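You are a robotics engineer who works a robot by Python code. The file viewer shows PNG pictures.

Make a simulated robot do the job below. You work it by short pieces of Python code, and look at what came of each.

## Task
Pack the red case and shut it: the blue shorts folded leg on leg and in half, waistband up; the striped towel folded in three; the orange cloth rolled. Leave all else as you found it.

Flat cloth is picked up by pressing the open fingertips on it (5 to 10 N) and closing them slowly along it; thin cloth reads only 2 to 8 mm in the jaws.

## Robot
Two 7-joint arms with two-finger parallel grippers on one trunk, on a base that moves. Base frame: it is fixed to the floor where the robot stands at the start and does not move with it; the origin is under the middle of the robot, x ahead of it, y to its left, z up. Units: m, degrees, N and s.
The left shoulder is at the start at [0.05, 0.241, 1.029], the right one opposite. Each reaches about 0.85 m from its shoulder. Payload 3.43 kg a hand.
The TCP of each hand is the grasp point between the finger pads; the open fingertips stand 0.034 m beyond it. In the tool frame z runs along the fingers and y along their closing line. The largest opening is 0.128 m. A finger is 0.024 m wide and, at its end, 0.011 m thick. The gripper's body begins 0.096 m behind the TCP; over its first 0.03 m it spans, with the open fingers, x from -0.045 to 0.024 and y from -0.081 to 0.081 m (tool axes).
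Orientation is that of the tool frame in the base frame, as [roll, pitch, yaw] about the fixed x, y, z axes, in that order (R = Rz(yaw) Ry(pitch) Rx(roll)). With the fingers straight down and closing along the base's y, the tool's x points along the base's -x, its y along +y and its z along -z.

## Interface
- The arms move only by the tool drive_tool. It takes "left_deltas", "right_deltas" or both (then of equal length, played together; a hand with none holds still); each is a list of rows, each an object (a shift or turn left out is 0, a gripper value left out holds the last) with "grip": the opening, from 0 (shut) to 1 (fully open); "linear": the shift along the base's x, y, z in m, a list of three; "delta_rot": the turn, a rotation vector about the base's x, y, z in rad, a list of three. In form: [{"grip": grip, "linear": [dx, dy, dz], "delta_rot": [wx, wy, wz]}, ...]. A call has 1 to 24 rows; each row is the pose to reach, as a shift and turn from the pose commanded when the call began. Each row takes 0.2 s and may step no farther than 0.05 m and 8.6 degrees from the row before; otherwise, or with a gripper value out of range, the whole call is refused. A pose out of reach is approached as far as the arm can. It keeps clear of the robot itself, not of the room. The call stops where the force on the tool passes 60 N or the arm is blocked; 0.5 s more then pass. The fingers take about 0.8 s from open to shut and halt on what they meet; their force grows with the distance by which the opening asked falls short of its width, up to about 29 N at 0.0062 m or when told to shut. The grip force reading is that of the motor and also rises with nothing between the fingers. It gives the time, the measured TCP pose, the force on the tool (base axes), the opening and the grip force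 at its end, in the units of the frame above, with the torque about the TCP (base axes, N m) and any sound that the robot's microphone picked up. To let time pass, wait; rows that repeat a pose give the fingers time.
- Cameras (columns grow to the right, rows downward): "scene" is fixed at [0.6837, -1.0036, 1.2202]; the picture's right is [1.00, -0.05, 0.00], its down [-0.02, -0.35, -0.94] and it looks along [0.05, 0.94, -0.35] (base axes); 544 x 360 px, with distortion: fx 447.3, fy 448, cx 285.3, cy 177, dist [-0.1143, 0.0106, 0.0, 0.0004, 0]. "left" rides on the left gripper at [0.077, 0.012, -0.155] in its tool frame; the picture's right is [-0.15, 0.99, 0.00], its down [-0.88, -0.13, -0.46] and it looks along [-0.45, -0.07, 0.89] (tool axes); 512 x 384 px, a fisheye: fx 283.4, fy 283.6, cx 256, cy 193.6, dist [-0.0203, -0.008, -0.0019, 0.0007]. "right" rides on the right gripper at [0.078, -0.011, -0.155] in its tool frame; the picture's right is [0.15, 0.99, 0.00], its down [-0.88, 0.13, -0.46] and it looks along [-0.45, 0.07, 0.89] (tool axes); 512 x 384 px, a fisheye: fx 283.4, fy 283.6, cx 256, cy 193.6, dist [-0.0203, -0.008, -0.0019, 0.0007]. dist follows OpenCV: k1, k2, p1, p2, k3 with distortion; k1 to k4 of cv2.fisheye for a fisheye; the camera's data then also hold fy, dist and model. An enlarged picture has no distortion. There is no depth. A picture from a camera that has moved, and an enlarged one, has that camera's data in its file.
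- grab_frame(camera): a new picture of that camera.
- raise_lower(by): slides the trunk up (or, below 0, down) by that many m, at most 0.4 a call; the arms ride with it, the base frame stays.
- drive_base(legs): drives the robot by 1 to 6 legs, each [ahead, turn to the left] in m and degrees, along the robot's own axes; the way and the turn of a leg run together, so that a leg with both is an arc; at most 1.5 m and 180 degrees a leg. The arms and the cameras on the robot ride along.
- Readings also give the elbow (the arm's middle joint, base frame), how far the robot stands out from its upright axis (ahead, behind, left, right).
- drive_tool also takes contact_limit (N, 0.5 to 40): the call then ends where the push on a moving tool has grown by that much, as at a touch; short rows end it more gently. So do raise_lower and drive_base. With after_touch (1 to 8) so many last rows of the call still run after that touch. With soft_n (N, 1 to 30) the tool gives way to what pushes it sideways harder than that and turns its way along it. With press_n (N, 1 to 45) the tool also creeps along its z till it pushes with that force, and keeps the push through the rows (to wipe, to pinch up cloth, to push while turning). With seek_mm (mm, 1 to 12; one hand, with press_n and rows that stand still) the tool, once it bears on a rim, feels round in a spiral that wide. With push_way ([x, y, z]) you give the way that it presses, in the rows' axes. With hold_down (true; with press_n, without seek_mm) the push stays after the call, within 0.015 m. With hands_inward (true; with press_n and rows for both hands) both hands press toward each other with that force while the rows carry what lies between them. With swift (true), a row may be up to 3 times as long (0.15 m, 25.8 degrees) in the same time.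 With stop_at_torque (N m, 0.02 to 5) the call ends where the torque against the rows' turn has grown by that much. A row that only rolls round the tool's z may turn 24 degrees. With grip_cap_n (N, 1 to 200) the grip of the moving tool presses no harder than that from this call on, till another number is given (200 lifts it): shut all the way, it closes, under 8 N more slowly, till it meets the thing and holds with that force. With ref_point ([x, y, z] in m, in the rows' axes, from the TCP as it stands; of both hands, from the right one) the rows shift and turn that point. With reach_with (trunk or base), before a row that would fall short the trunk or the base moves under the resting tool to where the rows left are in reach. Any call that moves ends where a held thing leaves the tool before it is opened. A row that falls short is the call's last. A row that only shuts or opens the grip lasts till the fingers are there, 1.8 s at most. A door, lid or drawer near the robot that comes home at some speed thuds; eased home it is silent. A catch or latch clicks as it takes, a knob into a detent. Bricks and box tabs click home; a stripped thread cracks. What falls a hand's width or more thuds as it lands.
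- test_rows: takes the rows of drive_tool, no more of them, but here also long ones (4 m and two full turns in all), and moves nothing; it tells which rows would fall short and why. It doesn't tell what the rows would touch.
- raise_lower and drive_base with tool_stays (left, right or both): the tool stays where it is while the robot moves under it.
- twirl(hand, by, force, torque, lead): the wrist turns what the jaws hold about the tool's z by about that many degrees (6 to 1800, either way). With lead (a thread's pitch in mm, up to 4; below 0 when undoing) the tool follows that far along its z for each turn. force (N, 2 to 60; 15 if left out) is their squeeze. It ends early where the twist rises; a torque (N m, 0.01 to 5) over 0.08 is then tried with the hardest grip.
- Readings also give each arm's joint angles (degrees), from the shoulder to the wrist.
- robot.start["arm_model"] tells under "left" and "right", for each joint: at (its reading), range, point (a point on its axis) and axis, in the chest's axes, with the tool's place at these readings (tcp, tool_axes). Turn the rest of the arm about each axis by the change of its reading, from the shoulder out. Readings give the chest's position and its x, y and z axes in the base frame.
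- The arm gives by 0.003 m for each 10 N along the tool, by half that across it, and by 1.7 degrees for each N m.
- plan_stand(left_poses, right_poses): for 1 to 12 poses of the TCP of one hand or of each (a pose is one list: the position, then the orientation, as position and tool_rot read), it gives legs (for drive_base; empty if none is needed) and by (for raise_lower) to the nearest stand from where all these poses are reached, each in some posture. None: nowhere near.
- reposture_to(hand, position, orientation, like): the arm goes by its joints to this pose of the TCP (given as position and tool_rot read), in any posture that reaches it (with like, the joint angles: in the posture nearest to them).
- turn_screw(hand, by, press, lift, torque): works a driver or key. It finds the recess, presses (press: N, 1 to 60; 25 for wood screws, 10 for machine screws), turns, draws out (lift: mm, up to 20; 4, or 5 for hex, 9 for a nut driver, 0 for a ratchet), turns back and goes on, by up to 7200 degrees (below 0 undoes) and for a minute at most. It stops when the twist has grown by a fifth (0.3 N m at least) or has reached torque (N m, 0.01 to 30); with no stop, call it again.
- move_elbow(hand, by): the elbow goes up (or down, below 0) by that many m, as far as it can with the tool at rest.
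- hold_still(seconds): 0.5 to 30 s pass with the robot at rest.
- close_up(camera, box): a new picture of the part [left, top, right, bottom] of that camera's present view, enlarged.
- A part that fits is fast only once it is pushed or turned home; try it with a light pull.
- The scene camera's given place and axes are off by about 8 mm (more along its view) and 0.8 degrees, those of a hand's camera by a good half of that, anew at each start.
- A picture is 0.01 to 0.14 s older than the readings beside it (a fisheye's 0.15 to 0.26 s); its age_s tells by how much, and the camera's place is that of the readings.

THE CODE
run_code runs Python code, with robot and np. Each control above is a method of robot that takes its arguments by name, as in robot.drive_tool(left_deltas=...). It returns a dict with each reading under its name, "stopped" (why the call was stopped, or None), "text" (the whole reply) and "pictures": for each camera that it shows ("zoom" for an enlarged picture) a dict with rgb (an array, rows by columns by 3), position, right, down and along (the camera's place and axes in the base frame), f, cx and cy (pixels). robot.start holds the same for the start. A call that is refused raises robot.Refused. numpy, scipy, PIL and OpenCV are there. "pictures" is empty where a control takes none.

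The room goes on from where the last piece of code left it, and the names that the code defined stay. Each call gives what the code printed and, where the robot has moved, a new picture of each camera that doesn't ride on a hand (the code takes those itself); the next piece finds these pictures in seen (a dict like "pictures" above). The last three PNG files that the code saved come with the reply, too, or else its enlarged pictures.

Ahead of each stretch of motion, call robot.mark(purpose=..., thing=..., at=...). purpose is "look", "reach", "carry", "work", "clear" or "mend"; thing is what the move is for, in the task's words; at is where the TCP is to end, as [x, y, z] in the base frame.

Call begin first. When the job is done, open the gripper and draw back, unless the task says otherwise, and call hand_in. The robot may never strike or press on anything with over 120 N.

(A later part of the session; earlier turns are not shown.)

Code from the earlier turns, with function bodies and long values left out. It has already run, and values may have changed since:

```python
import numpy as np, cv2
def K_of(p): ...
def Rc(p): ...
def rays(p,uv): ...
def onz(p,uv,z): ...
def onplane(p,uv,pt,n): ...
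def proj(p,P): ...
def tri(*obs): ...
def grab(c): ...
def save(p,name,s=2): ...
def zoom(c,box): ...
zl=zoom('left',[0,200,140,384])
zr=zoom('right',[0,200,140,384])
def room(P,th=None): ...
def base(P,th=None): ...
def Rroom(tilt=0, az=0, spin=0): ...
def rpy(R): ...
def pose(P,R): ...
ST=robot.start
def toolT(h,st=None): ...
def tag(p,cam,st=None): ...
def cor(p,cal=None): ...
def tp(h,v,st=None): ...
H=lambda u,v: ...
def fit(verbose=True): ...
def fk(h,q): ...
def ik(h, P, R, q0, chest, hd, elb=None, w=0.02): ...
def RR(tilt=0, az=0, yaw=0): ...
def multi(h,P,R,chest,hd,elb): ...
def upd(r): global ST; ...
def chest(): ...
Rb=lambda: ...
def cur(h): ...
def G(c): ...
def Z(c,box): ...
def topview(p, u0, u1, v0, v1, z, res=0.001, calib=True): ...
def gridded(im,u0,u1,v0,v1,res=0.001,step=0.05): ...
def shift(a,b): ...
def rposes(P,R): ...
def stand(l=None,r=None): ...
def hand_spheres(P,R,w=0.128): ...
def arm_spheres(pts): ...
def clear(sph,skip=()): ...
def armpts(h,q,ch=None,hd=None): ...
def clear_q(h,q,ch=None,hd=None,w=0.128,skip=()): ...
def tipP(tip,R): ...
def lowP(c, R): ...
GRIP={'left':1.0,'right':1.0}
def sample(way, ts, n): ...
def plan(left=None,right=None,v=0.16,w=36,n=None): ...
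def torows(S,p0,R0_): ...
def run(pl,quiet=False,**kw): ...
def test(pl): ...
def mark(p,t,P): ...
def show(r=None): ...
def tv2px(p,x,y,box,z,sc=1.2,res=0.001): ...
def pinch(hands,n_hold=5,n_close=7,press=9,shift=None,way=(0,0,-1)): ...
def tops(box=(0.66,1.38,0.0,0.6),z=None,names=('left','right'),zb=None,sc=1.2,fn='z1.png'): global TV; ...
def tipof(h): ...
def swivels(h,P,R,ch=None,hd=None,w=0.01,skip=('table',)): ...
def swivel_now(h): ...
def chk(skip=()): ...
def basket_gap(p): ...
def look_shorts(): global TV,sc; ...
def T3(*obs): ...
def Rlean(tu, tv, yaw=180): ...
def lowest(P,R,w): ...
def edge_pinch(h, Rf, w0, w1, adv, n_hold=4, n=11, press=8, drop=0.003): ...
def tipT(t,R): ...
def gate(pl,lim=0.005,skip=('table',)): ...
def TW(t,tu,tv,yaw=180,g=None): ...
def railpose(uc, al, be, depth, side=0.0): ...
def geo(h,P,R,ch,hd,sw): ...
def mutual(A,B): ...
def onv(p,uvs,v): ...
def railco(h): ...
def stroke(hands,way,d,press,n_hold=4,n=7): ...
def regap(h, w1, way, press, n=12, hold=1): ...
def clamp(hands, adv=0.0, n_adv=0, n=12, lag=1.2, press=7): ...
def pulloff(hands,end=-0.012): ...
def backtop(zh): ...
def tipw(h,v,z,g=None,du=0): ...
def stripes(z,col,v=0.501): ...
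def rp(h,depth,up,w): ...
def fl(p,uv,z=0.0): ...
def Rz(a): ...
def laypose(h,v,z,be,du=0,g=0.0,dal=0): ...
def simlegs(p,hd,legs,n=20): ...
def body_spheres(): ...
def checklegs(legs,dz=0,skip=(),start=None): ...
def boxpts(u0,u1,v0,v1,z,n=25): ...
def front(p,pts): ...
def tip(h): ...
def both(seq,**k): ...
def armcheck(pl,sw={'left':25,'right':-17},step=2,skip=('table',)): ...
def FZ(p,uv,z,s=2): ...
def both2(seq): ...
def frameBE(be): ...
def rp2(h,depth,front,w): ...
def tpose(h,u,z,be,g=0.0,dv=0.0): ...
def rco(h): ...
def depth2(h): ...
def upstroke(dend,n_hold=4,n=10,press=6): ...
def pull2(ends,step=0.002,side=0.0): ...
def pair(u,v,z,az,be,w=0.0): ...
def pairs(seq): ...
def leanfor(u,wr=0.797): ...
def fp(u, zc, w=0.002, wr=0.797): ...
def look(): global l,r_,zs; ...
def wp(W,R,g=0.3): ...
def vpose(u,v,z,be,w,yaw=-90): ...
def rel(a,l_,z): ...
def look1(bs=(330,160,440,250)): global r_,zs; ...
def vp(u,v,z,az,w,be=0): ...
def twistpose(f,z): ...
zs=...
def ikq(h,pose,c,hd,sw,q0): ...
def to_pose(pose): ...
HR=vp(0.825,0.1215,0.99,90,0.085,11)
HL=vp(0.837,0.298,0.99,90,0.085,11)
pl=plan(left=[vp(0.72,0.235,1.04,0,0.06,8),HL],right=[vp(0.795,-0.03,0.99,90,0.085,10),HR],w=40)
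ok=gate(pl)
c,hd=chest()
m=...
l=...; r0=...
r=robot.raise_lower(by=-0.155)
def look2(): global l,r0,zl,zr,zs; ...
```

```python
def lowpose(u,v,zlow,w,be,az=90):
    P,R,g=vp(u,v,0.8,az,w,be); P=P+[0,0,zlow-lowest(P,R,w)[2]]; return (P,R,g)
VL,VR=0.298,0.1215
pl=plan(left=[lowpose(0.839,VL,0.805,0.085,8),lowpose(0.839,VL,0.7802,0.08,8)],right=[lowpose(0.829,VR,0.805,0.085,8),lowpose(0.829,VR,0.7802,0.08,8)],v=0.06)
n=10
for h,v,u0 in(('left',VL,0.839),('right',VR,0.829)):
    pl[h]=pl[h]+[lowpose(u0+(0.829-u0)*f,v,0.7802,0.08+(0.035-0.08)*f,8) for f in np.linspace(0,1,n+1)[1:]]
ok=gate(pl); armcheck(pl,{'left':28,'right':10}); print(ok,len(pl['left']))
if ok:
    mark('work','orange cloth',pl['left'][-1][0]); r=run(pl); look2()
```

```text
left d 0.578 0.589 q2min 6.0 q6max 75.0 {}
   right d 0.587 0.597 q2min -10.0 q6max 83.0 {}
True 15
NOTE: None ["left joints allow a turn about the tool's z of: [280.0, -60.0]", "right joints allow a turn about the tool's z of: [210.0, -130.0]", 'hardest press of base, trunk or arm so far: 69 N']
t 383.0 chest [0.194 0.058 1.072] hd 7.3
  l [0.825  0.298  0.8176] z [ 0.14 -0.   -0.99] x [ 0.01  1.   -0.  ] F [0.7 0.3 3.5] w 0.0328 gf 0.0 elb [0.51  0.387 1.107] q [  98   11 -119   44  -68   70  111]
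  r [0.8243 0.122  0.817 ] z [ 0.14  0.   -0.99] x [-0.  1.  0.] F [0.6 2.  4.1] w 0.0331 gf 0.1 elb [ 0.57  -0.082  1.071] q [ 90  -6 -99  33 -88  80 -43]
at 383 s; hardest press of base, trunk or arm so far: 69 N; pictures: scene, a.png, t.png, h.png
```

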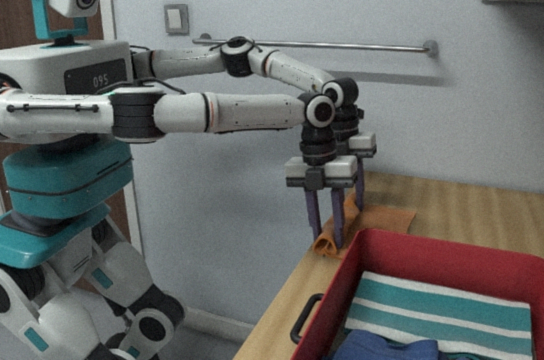

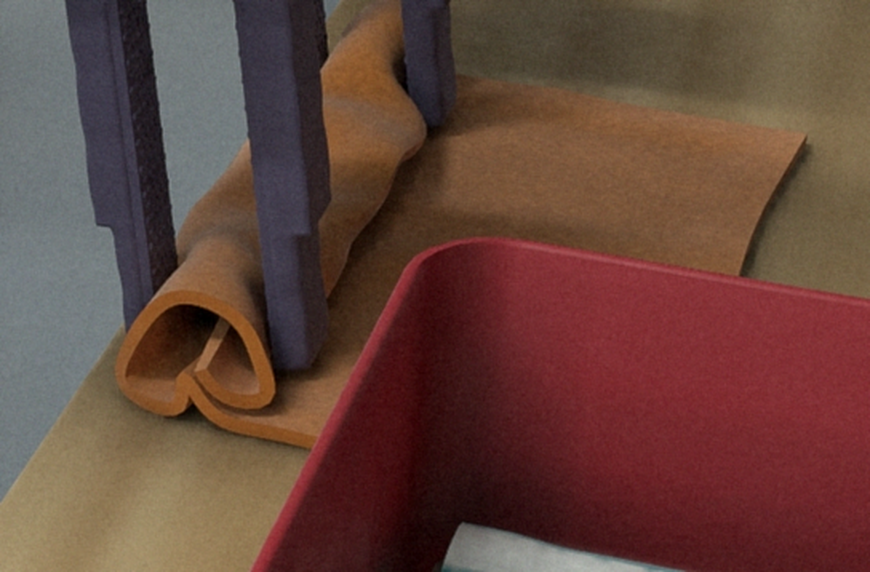

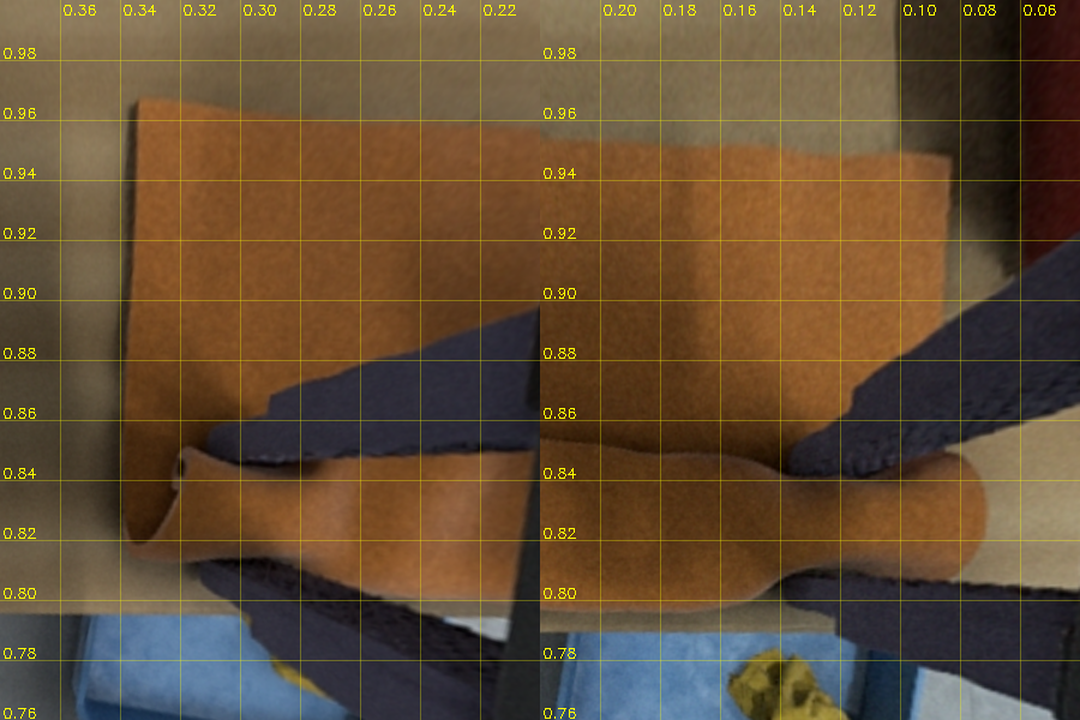

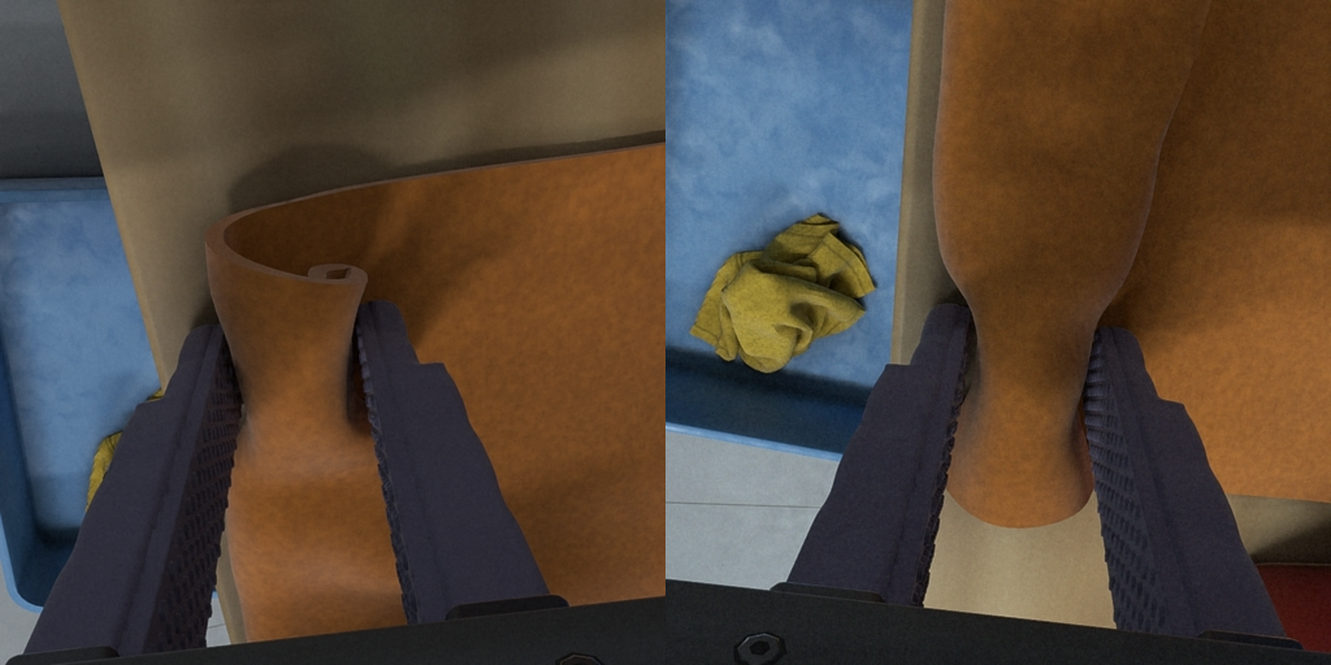

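```python
def two(seq,**k):
    return plan(left=[lowpose(u,VL,z,w,be) for u,z,w,be in seq],right=[lowpose(u,VR,z,w,be) for u,z,w,be in seq],**k)
pl=two([(0.829,0.7802,0.029,8),(0.829,0.7802,0.029,8),(0.831,0.806,0.029,8)],v=0.03)
ok=gate(pl); print(ok,len(pl['left']))
if ok:
    mark('work','orange cloth',pl['left'][-1][0]); r=run(pl); look2()
```

```text
True 5
NOTE: None ["left joints allow a turn about the tool's z of: [280.0, -60.0]", "right joints allow a turn about the tool's z of: [210.0, -120.0]", 'hardest press of base, trunk or arm so far: 69 N']
t 384.8 chest [0.194 0.059 1.072] hd 7.3
  l [0.8254 0.2981 0.8423] z [ 0.14  0.01 -0.99] x [-0.    1.    0.01] F [-2.2  1.9  0.8] w 0.0281 gf 0.2 elb [0.509 0.384 1.119] q [ 100   11 -118   44  -67   73  112]
  r [0.826  0.1217 0.8427] z [ 0.14  0.   -0.99] x [-0.  1.  0.] F [0.2 1.2 1.2] w 0.0273 gf 0.0 elb [ 0.57  -0.082  1.084] q [ 93  -6 -98  33 -88  82 -44]
at 385 s; hardest press of base, trunk or arm so far: 69 N; pictures: scene, a.png, t.png, h.png
```

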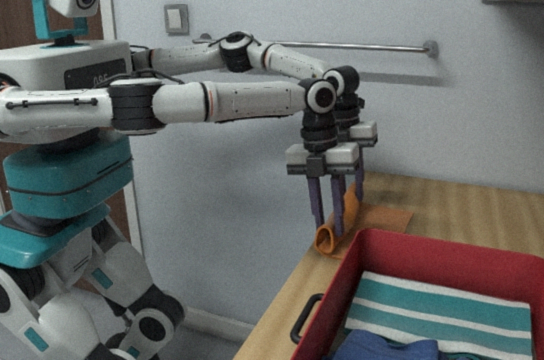

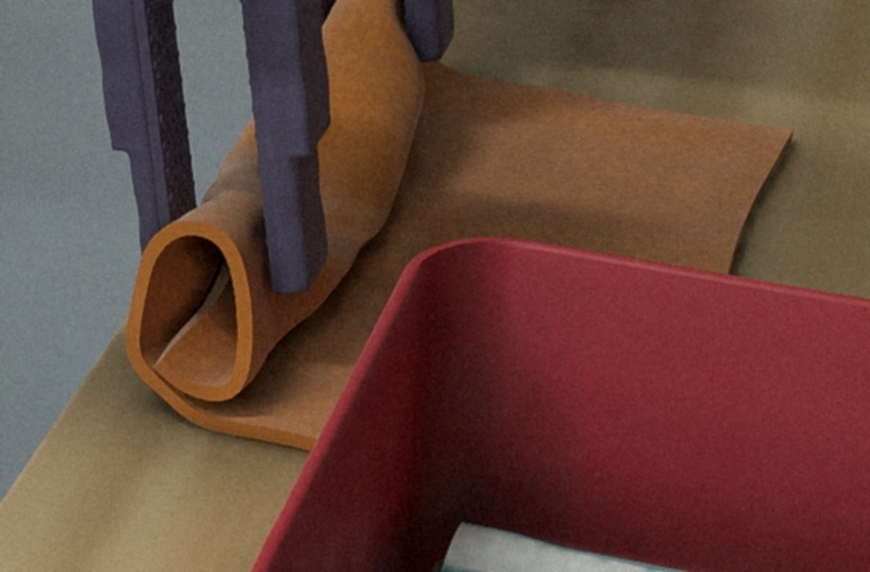

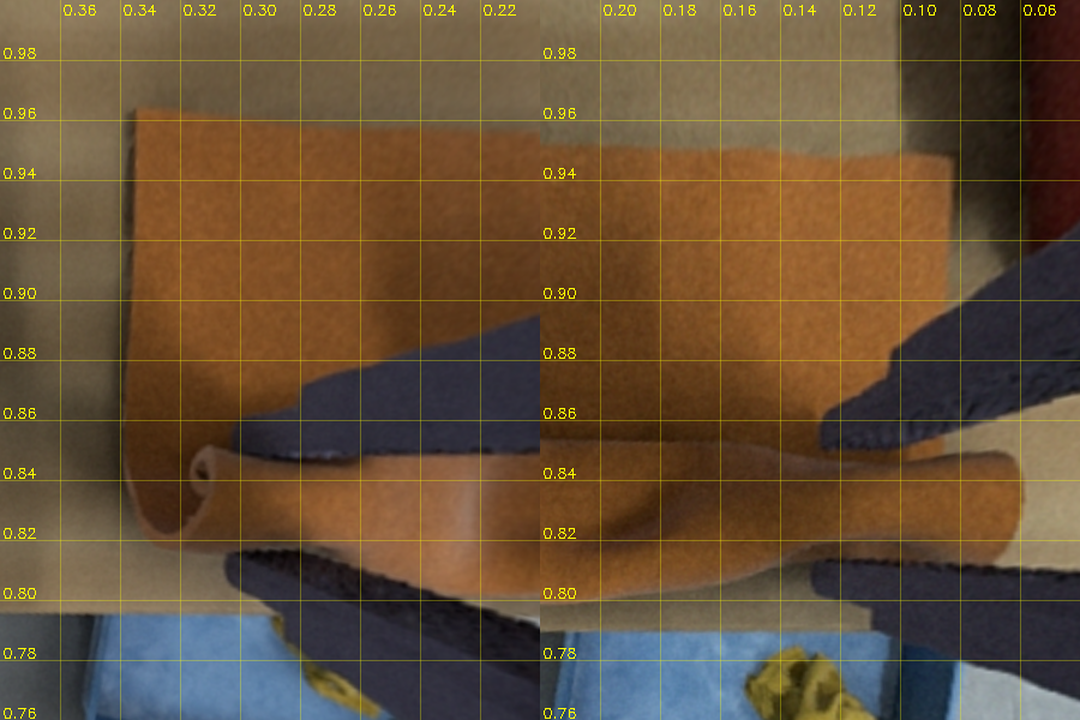

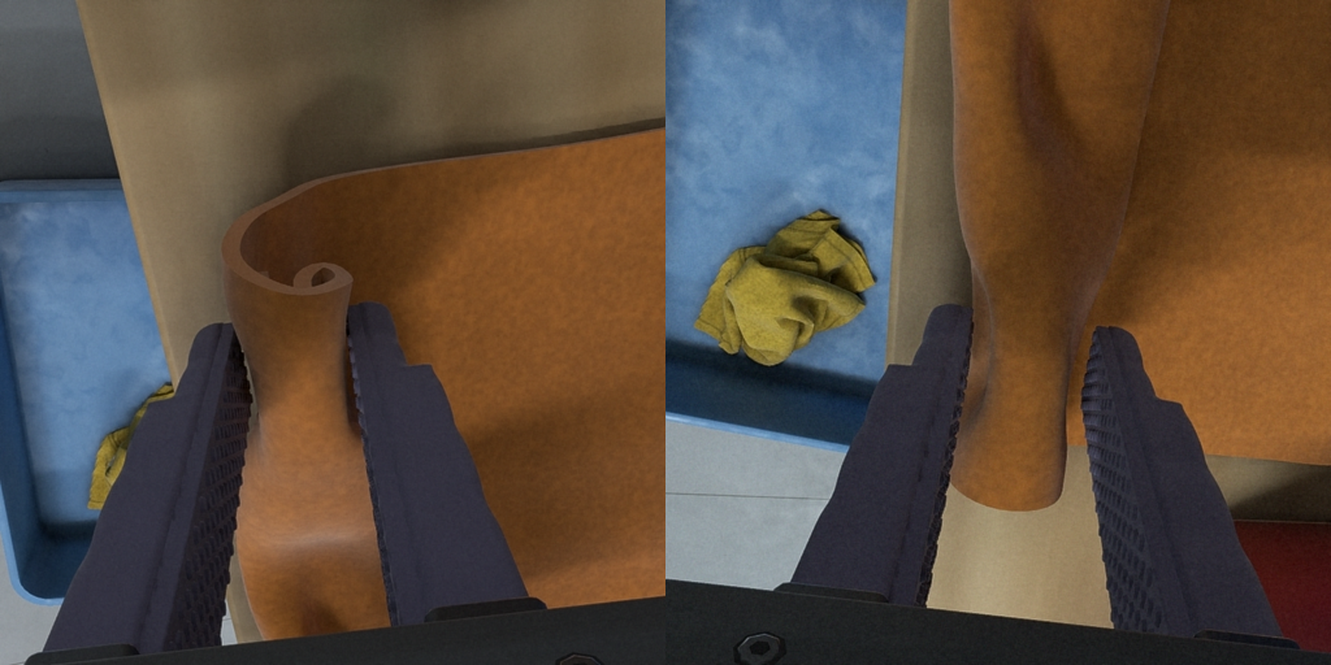

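```python
def two(seq,**k):
    return plan(left=[lowpose(s[0],VL+(s[4] if len(s)>4 else 0),s[1],s[2],s[3]) for s in seq],right=[lowpose(s[0],VR-(s[4] if len(s)>4 else 0),s[1],s[2],s[3]) for s in seq],**k)
S=[(0.831,0.806+0.0014*f,0.029*(1-f),8) for f in np.linspace(0,1,6)[1:]]+[(0.831,0.8074,0,8)]+[(0.831+0.034*f,0.8074+0.004*np.sin(np.pi*f)-0.002*f,0,8+7*f,0.002*min(1,2*f)) for f in np.linspace(0,1,7)[1:]]
def rows2(S): return {'left':[lowpose(s[0],VL+(s[4] if len(s)>4 else 0),s[1],s[2],s[3]) for s in S],'right':[lowpose(s[0],VR-(s[4] if len(s)>4 else 0),s[1],s[2],s[3]) for s in S]}
pl=rows2(S); ok=gate(pl); armcheck(pl,{'left':28,'right':10}); print(ok,len(pl['left']))
if ok:
    mark('work','orange cloth',pl['left'][-1][0]); r=run(pl); look2()
```

```text
left d 0.581 0.582 q2min 8.0 q6max 74.0 {}
   right d 0.597 0.598 q2min -10.0 q6max 82.0 {}
True 12
NOTE: None ["left joints allow a turn about the tool's z of: [280.0, -60.0]", "right joints allow a turn about the tool's z of: [210.0, -120.0]", 'hardest press of base, trunk or arm so far: 69 N']
t 388.1 chest [0.194 0.059 1.072] hd 7.3
  l [0.8558 0.2993 0.8402] z [ 0.26  0.   -0.97] x [-0.  1.  0.] F [-1.2  2.4  2.1] w 0.009 gf 29.2 elb [0.509 0.384 1.113] q [ 100   11 -118   43  -70   66  112]
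  r [0.857  0.1187 0.8403] z [ 0.26  0.   -0.97] x [0. 1. 0.] F [0.4 1.7 3.8] w 0.0059 gf 18.4 elb [ 0.571 -0.079  1.081] q [  92   -7 -100   31  -91   76  -44]
at 388 s; hardest press of base, trunk or arm so far: 69 N; pictures: scene, a.png, t.png, h.png
```

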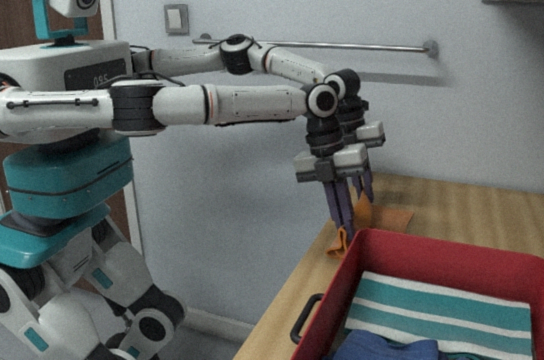

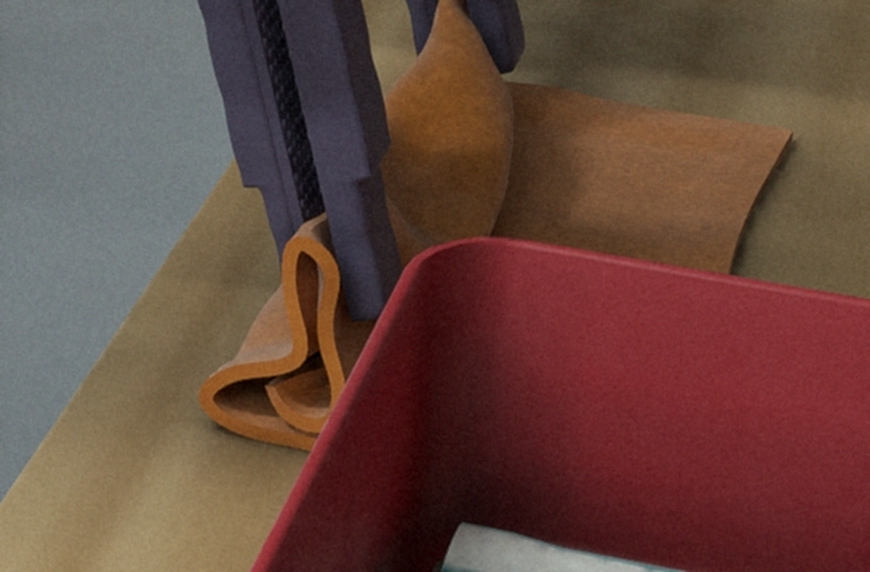

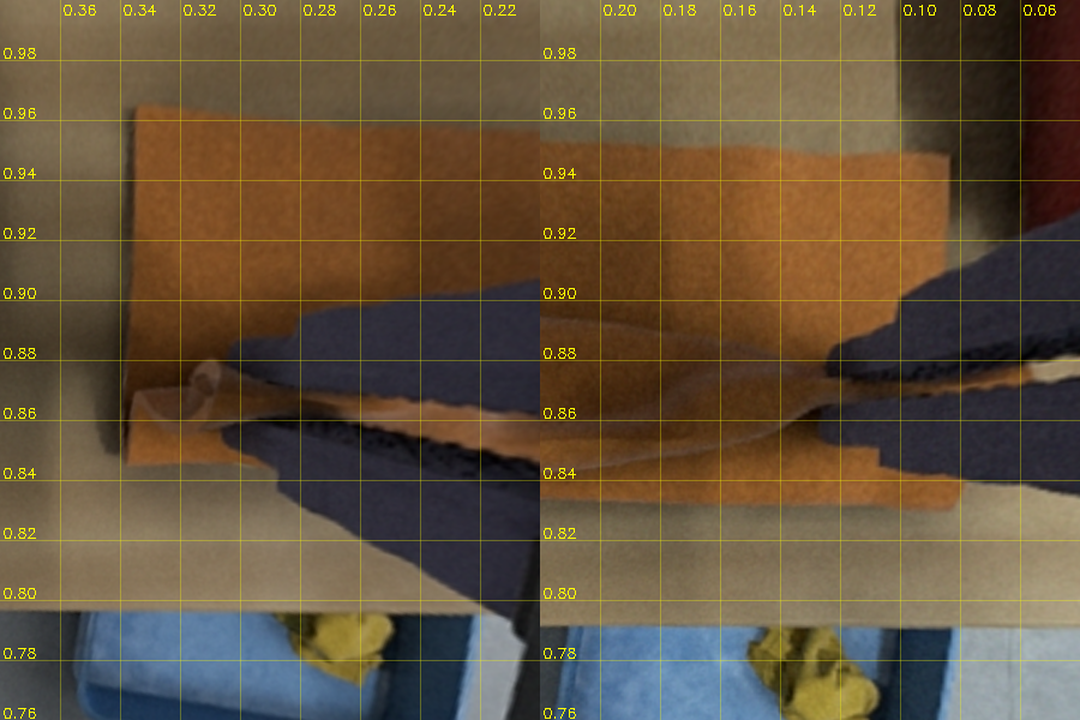

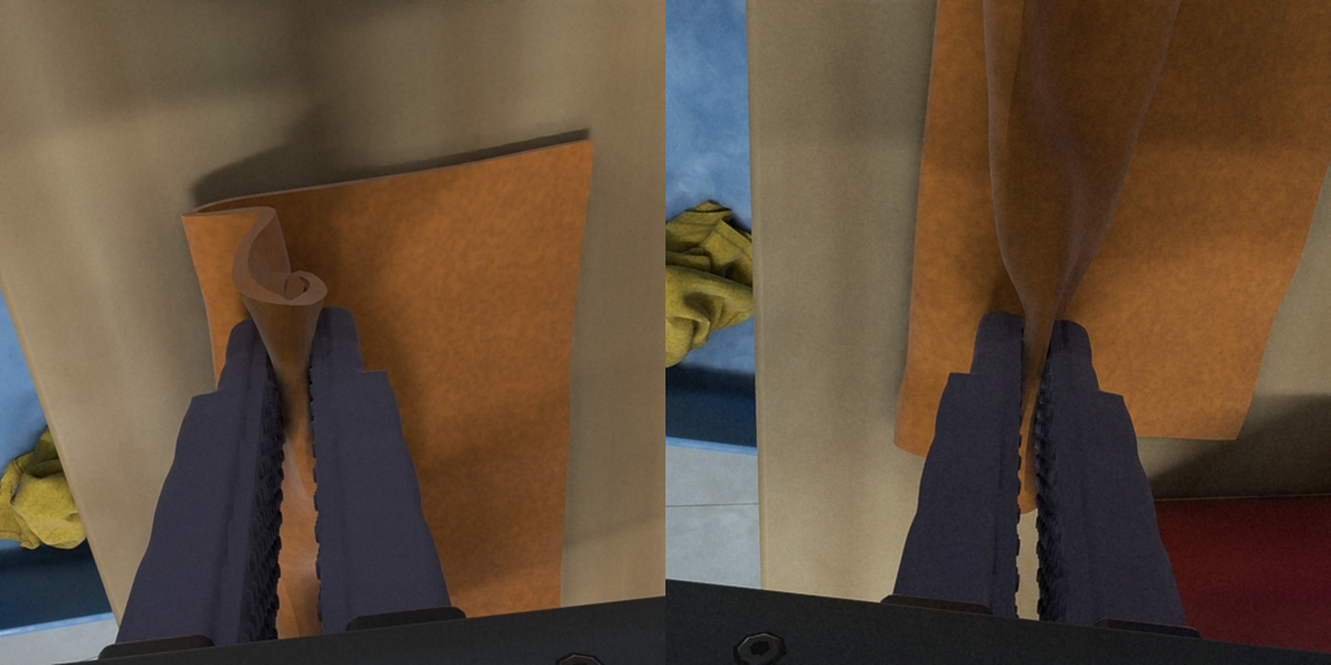

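```python
def nearpose(un,z,w,be,dv=0.002): return (un+w/2*np.cos(np.radians(be)),z,w,be,dv)
S=[(0.866,0.802,0,16,0.002),(0.867,0.799,0,17,0.002)]
S+=[nearpose(0.864+0.004*f,0.799+0.002*f,0.008+0.037*f,17+3*f) for f in np.linspace(0,1,5)[1:]]
S+=[nearpose(0.868+0.022*f,0.801+0.011*np.sqrt(f),0.045,20+5.5*f) for f in np.linspace(0,1,6)[1:]]
pl=rows2(S); ok=gate(pl); armcheck(pl,{'left':28,'right':10}); print(ok,len(pl['left']))
def look2(u0=0.79,u1=1.01):
    global zs,l,r0,zl,zr
    zs=Z('scene',[315,180,425,265]); save(zs,'a.png',1.6); l=G('left'); r0=G('right')
    a=gridded(topview(l,u0,u1,0.2,0.38,0.792,0.0004),u0,u1,0.2,0.38,0.0004,0.02); b=gridded(topview(r0,u0,u1,0.04,0.22,0.792,0.0004),u0,u1,0.04,0.22,0.0004,0.02)
    n=min(len(a),len(b)); save(np.hstack([a[:n],b[:n]]),'t.png',1.2)
    zl=Z('left',[156,60,376,280]); zr=Z('right',[136,60,356,280]); save(np.hstack([zl['rgb'],zr['rgb']]),'h.png',1.3)
if ok:
    mark('work','orange cloth',pl['left'][-1][0]); r=run(pl); look2()
```

```text
left d 0.578 0.583 q2min 8.0 q6max 65.0 {}
   right d 0.595 0.599 q2min -11.0 q6max 75.0 {}
True 11
NOTE: None ["left joints allow a turn about the tool's z of: [280.0, -60.0]", "right joints allow a turn about the tool's z of: [210.0, -130.0]", 'hardest press of base, trunk or arm so far: 69 N']
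t 390.7 chest [0.194 0.058 1.072] hd 7.3
  l [0.8966 0.3    0.8558] z [ 0.43 -0.   -0.9 ] x [ 0.  1. -0.] F [-2.3  2.9  1. ] w 0.0452 gf 0.1 elb [0.509 0.385 1.114] q [ 100   11 -118   43  -74   56  114]
  r [0.8956 0.1196 0.8564] z [ 0.43 -0.   -0.9 ] x [ 0.    1.   -0.01] F [1.2 2.  3.1] w 0.0452 gf 0.0 elb [ 0.57  -0.078  1.086] q [  93   -7 -102   32  -96   69  -41]
at 391 s; hardest press of base, trunk or arm so far: 69 N; pictures: scene, a.png, t.png, h.png
```

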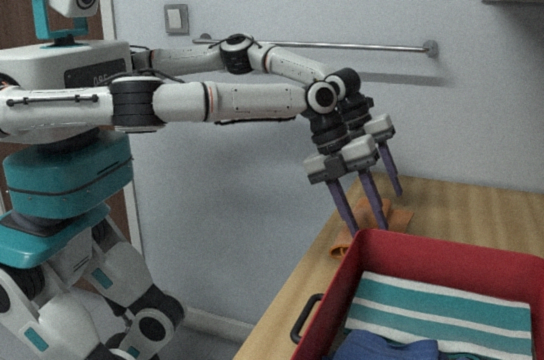

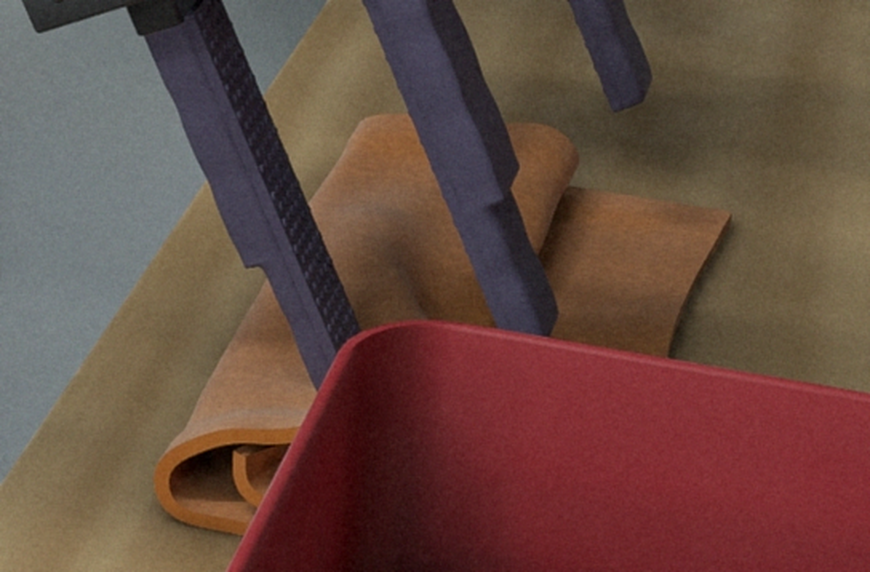

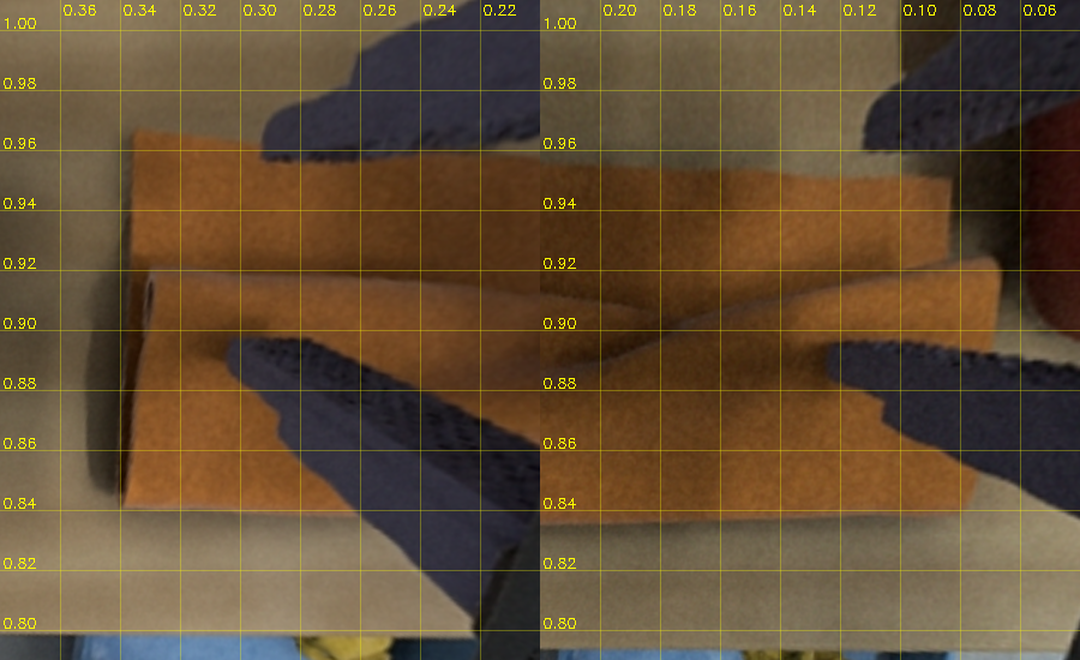

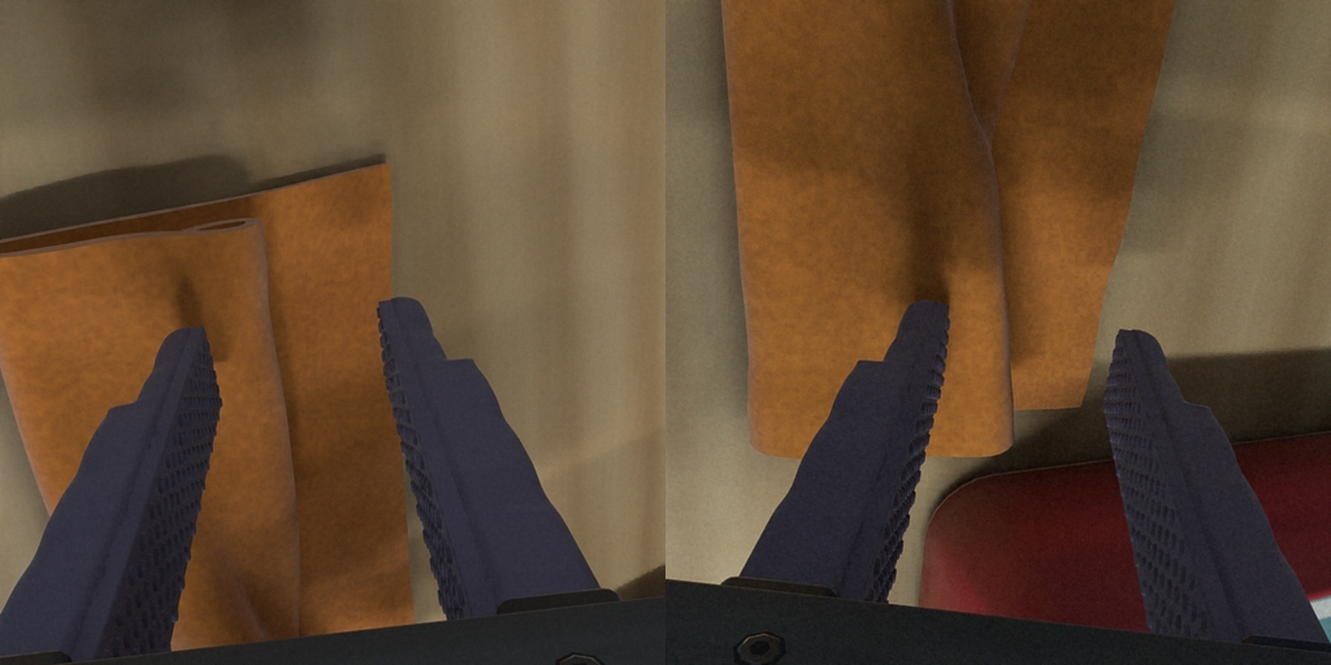

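```python
S=[nearpose(0.89-0.036*f,0.812-0.014*min(1,f*1.6),0.045+0.017*f,25.5-7.5*f) for f in np.linspace(0,1,8)[1:]]
pl=rows2(S); ok=gate(pl); armcheck(pl,{'left':28,'right':10}); print(ok,len(pl['left']))
if ok:
    mark('mend','orange cloth',pl['left'][-1][0]); r=run(pl); look2()
```

```text
left d 0.582 0.587 q2min 7.0 q6max 65.0 {}
   right d 0.598 0.603 q2min -12.0 q6max 74.0 {}
True 7
NOTE: None ["left joints allow a turn about the tool's z of: [280.0, -60.0]", "right joints allow a turn about the tool's z of: [210.0, -120.0]", 'hardest press of base, trunk or arm so far: 69 N']
t 392.6 chest [0.194 0.058 1.072] hd 7.3
  l [0.8729 0.3    0.8434] z [ 0.31  0.   -0.95] x [0. 1. 0.] F [-1.2  2.3  1.5] w 0.062 gf 0.1 elb [0.513 0.376 1.108] q [  98    9 -117   39  -71   64  110]
  r [0.8722 0.1198 0.8426] z [ 0.31  0.   -0.95] x [0. 1. 0.] F [1.4 1.8 2.2] w 0.062 gf 0.0 elb [ 0.568 -0.073  1.08 ] q [  92   -8 -100   29  -93   74  -44]
at 393 s; hardest press of base, trunk or arm so far: 69 N; pictures: scene, a.png, t.png, h.png
```

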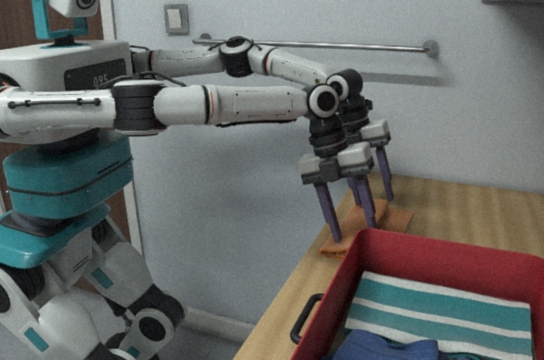

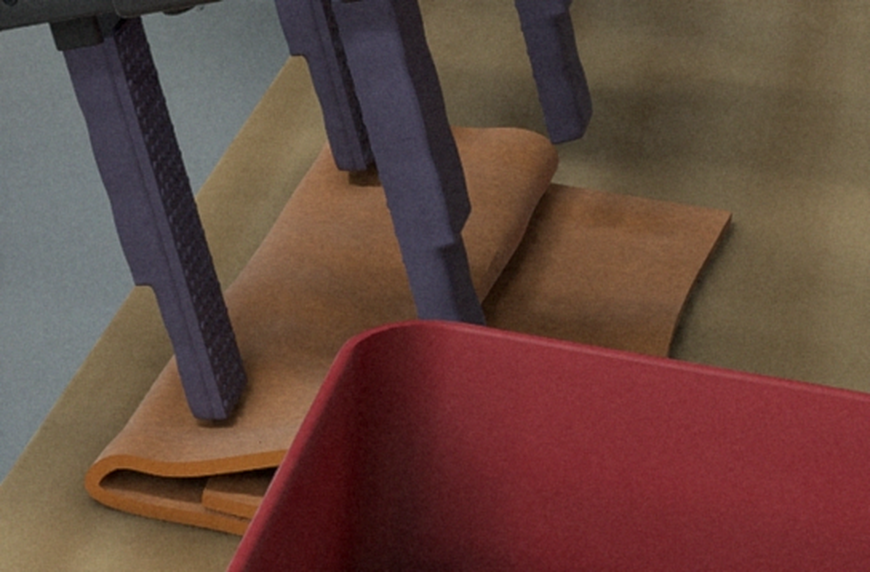

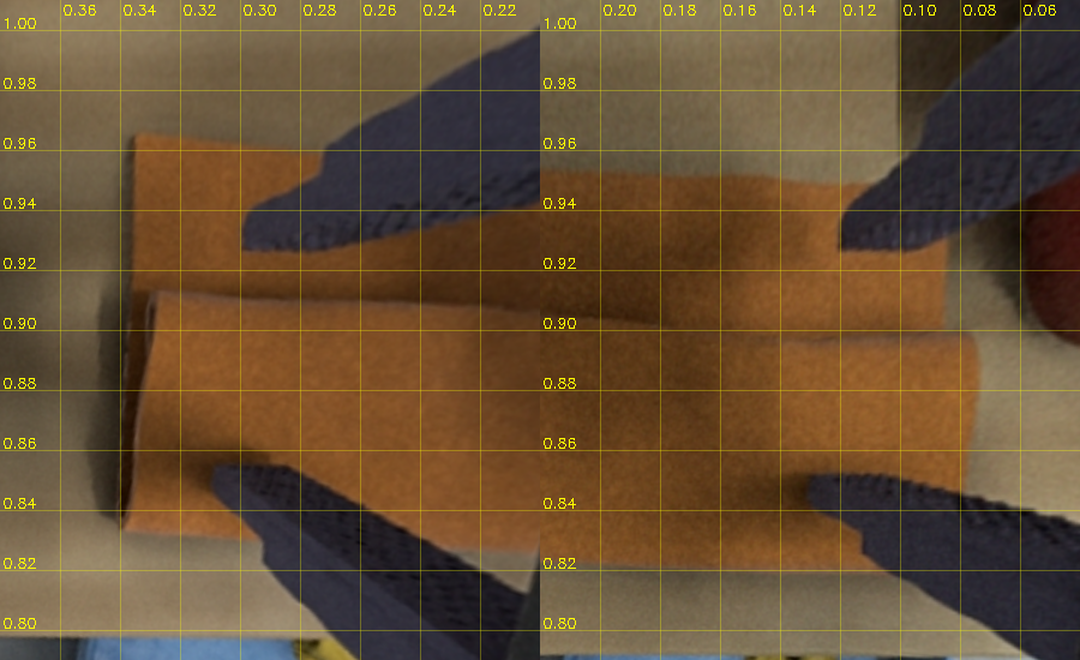

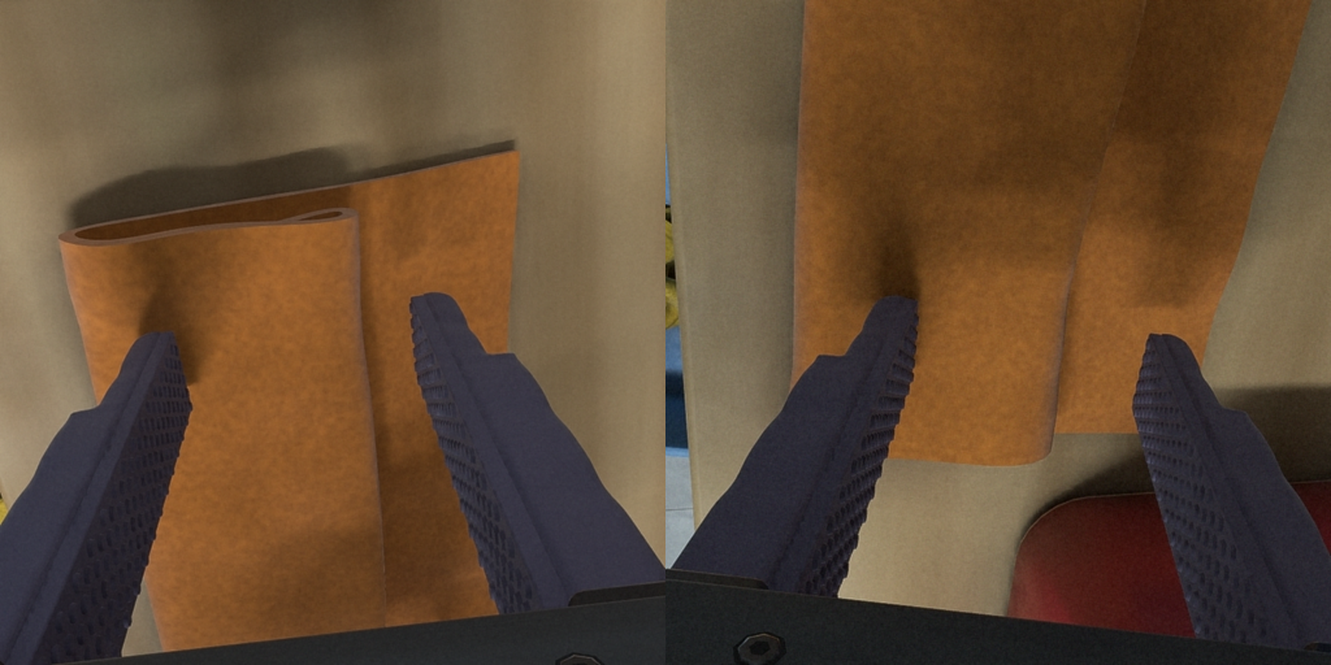

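```python
def rows3(S,dl=0.008):
    # S: (near face u of the right hand, lowest z, opening, lean, dv); the left hand stands dl farther
    out={'left':[],'right':[]}
    for i,s in enumerate(S):
        d=dl[i] if hasattr(dl,'__len__') else dl
        u,z,w,be,dv=nearpose(*s)
        out['left'].append(lowpose(u+d,VL+dv,z,w,be)); out['right'].append(lowpose(u,VR-dv,z,w,be))
    return out
S=[(0.855,0.806,0.058,18),(0.864,0.814,0.052,19.5),(0.875,0.814,0.047,21.5),(0.88,0.806,0.045,22.5),(0.88,0.7985,0.045,22.5)]
S+=[(0.88-0.034*f,0.7975-0.002*f,0.045,22.5-7.5*f) for f in np.linspace(0,1,8)[1:]]
pl=rows3(S,[0.001,0.004,0.007]+[0.008]*(len(S)-3)); ok=gate(pl); armcheck(pl,{'left':28,'right':10}); print(ok,len(pl['left']))
if ok:
    mark('mend','orange cloth',pl['left'][-1][0]); r=run(pl); look2(0.77,0.99)
```

```text
left d 0.587 0.593 q2min 5.0 q6max 68.0 {}
   right d 0.6 0.602 q2min -12.0 q6max 76.0 {}
True 12
NOTE: None ["left joints allow a turn about the tool's z of: [280.0, -60.0]", "right joints allow a turn about the tool's z of: [210.0, -120.0]", 'hardest press of base, trunk or arm so far: 69 N']
t 395.5 chest [0.194 0.058 1.072] hd 7.3
  l [0.8667 0.3004 0.8359] z [ 0.26 -0.   -0.97] x [-0.  1. -0.] F [-2.4  1.4  1.6] w 0.0452 gf 0.1 elb [0.515 0.369 1.1  ] q [  97    8 -116   35  -70   67  108]
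  r [0.8595 0.1192 0.8365] z [ 0.25  0.   -0.97] x [-0.  1. -0.] F [0.6 1.7 2.7] w 0.0452 gf 0.0 elb [ 0.567 -0.07   1.077] q [ 92  -8 -99  27 -91  76 -46]
at 396 s; hardest press of base, trunk or arm so far: 69 N; pictures: scene, a.png, t.png, h.png
```

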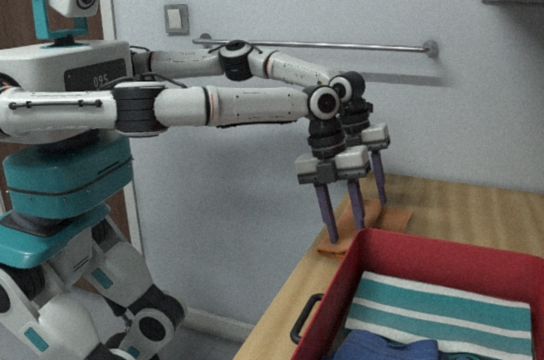

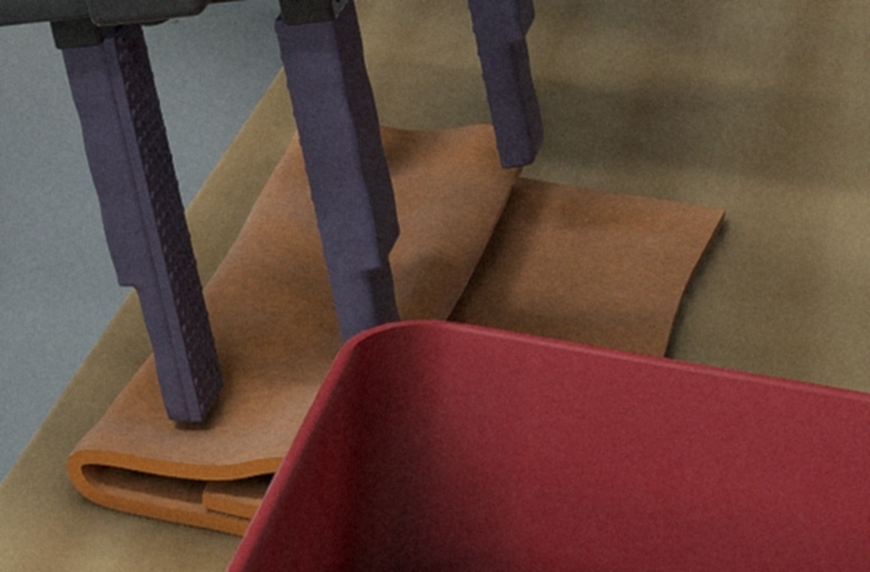

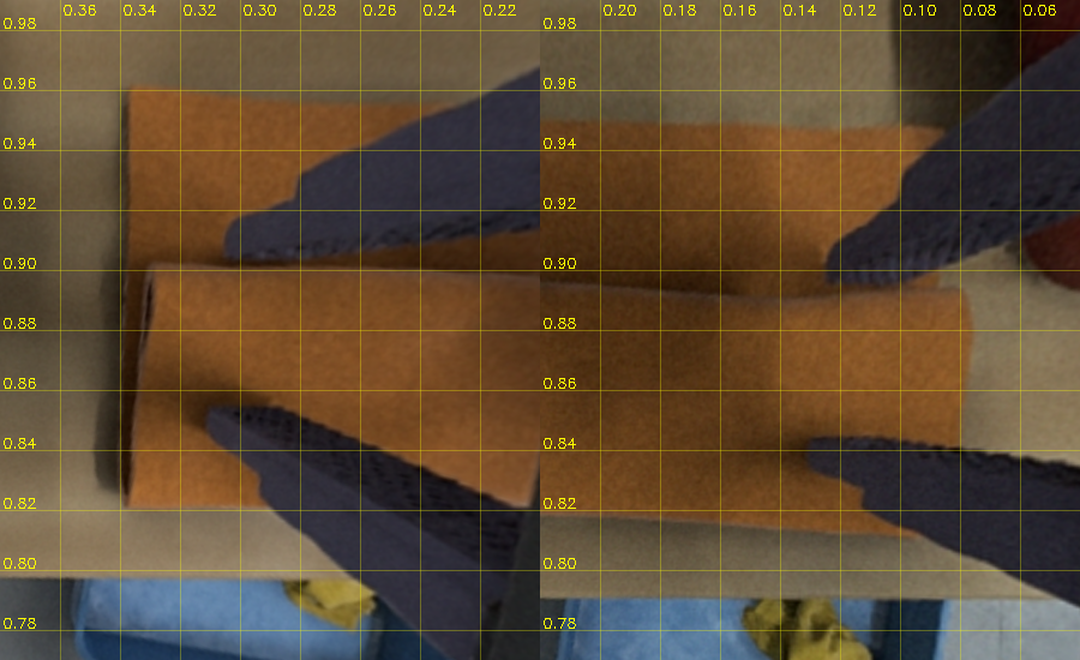

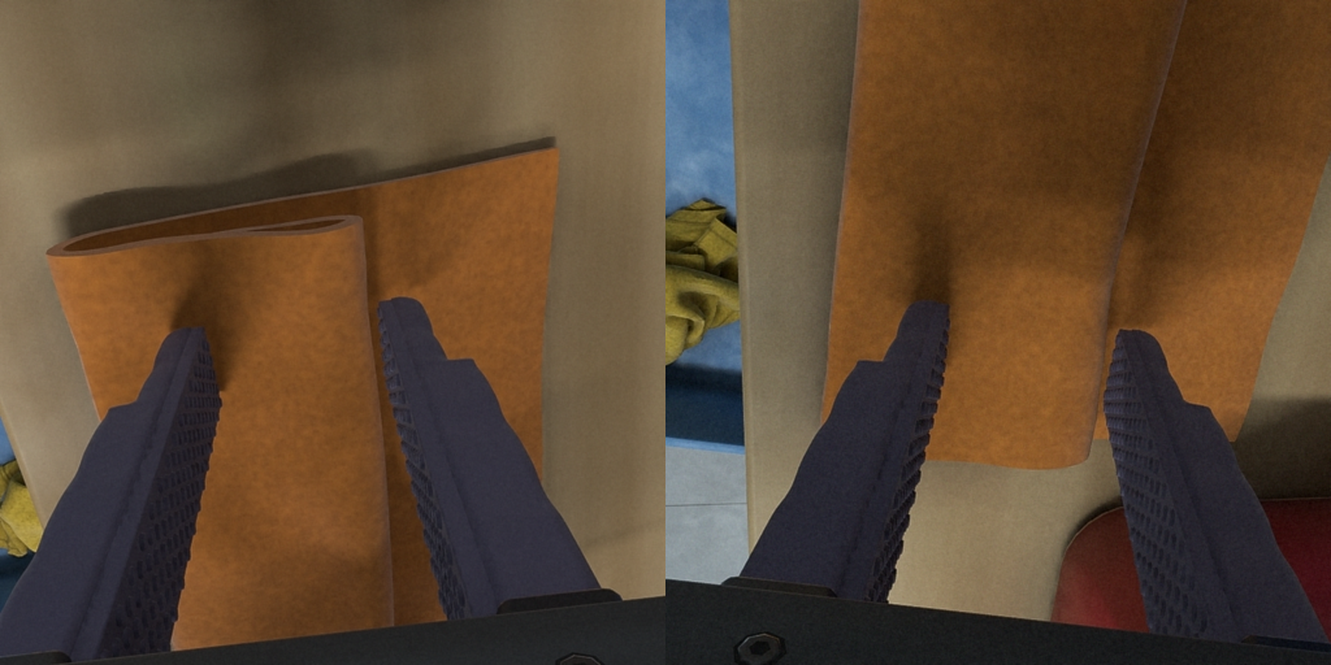

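```python
def drive2(pl,**kw):
    r=robot.drive_tool(**{h+'_deltas':torows(S_,*cur(h)) for h,S_ in pl.items()},**kw)
    for h,S_ in pl.items(): GRIP[h]=S_[-1][2]
    show(r); return r
def lows(): return {h:lowest(*cur(h),ST[h+'_grip_width']).round(4) for h in('left','right')}
S=[(0.846,0.790,0.05,15),(0.846,0.7868,0.053,15),(0.846,0.7868,0.053,15)]
S+=[(0.846-0.04*f,0.7868,0.053,15-8.5*f) for f in np.linspace(0,1,7)[1:]]
pl=rows3(S,list(np.r_[[0.008]*3,np.linspace(0.008,0.002,7)[1:]])); ok=gate(pl); armcheck(pl,{'left':28,'right':10}); print(ok,len(pl['left']))
if ok:
    mark('work','orange cloth',pl['left'][-1][0]); r=drive2(pl,press_n=5,push_way=[0,0,-1]); print(lows()); look2(0.75,0.97); zs=Z('scene',[295,205,385,265]); save(zs,'a.png',1.8)
```

```text
left d 0.591 0.597 q2min 3.0 q6max 76.0 {}
   right d 0.603 0.604 q2min -13.0 q6max 82.0 {}
True 9
NOTE: None ["left joints allow a turn about the tool's z of: [280.0, -60.0]", "right joints allow a turn about the tool's z of: [220.0, -120.0]", 'hardest press of base, trunk or arm so far: 69 N']
t 398.1 chest [0.194 0.058 1.072] hd 7.3
  l [0.83   0.2995 0.8247] z [ 0.11  0.   -0.99] x [0.   1.   0.01] F [0.4 1.  4.3] w 0.053 gf 0.1 elb [0.514 0.371 1.099] q [  97    8 -116   37  -68   75  108]
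  r [0.8283 0.1194 0.8253] z [ 0.11  0.   -0.99] x [-0.  1.  0.] F [1.2 1.7 4. ] w 0.053 gf 0.0 elb [ 0.566 -0.067  1.072] q [ 90  -9 -97  26 -88  82 -47]
{'left': array([0.7986, 0.2878, 0.7868]), 'right': array([0.797 , 0.1074, 0.7874])}
at 398 s; hardest press of base, trunk or arm so far: 69 N; pictures: scene, t.png, h.png, a.png
```

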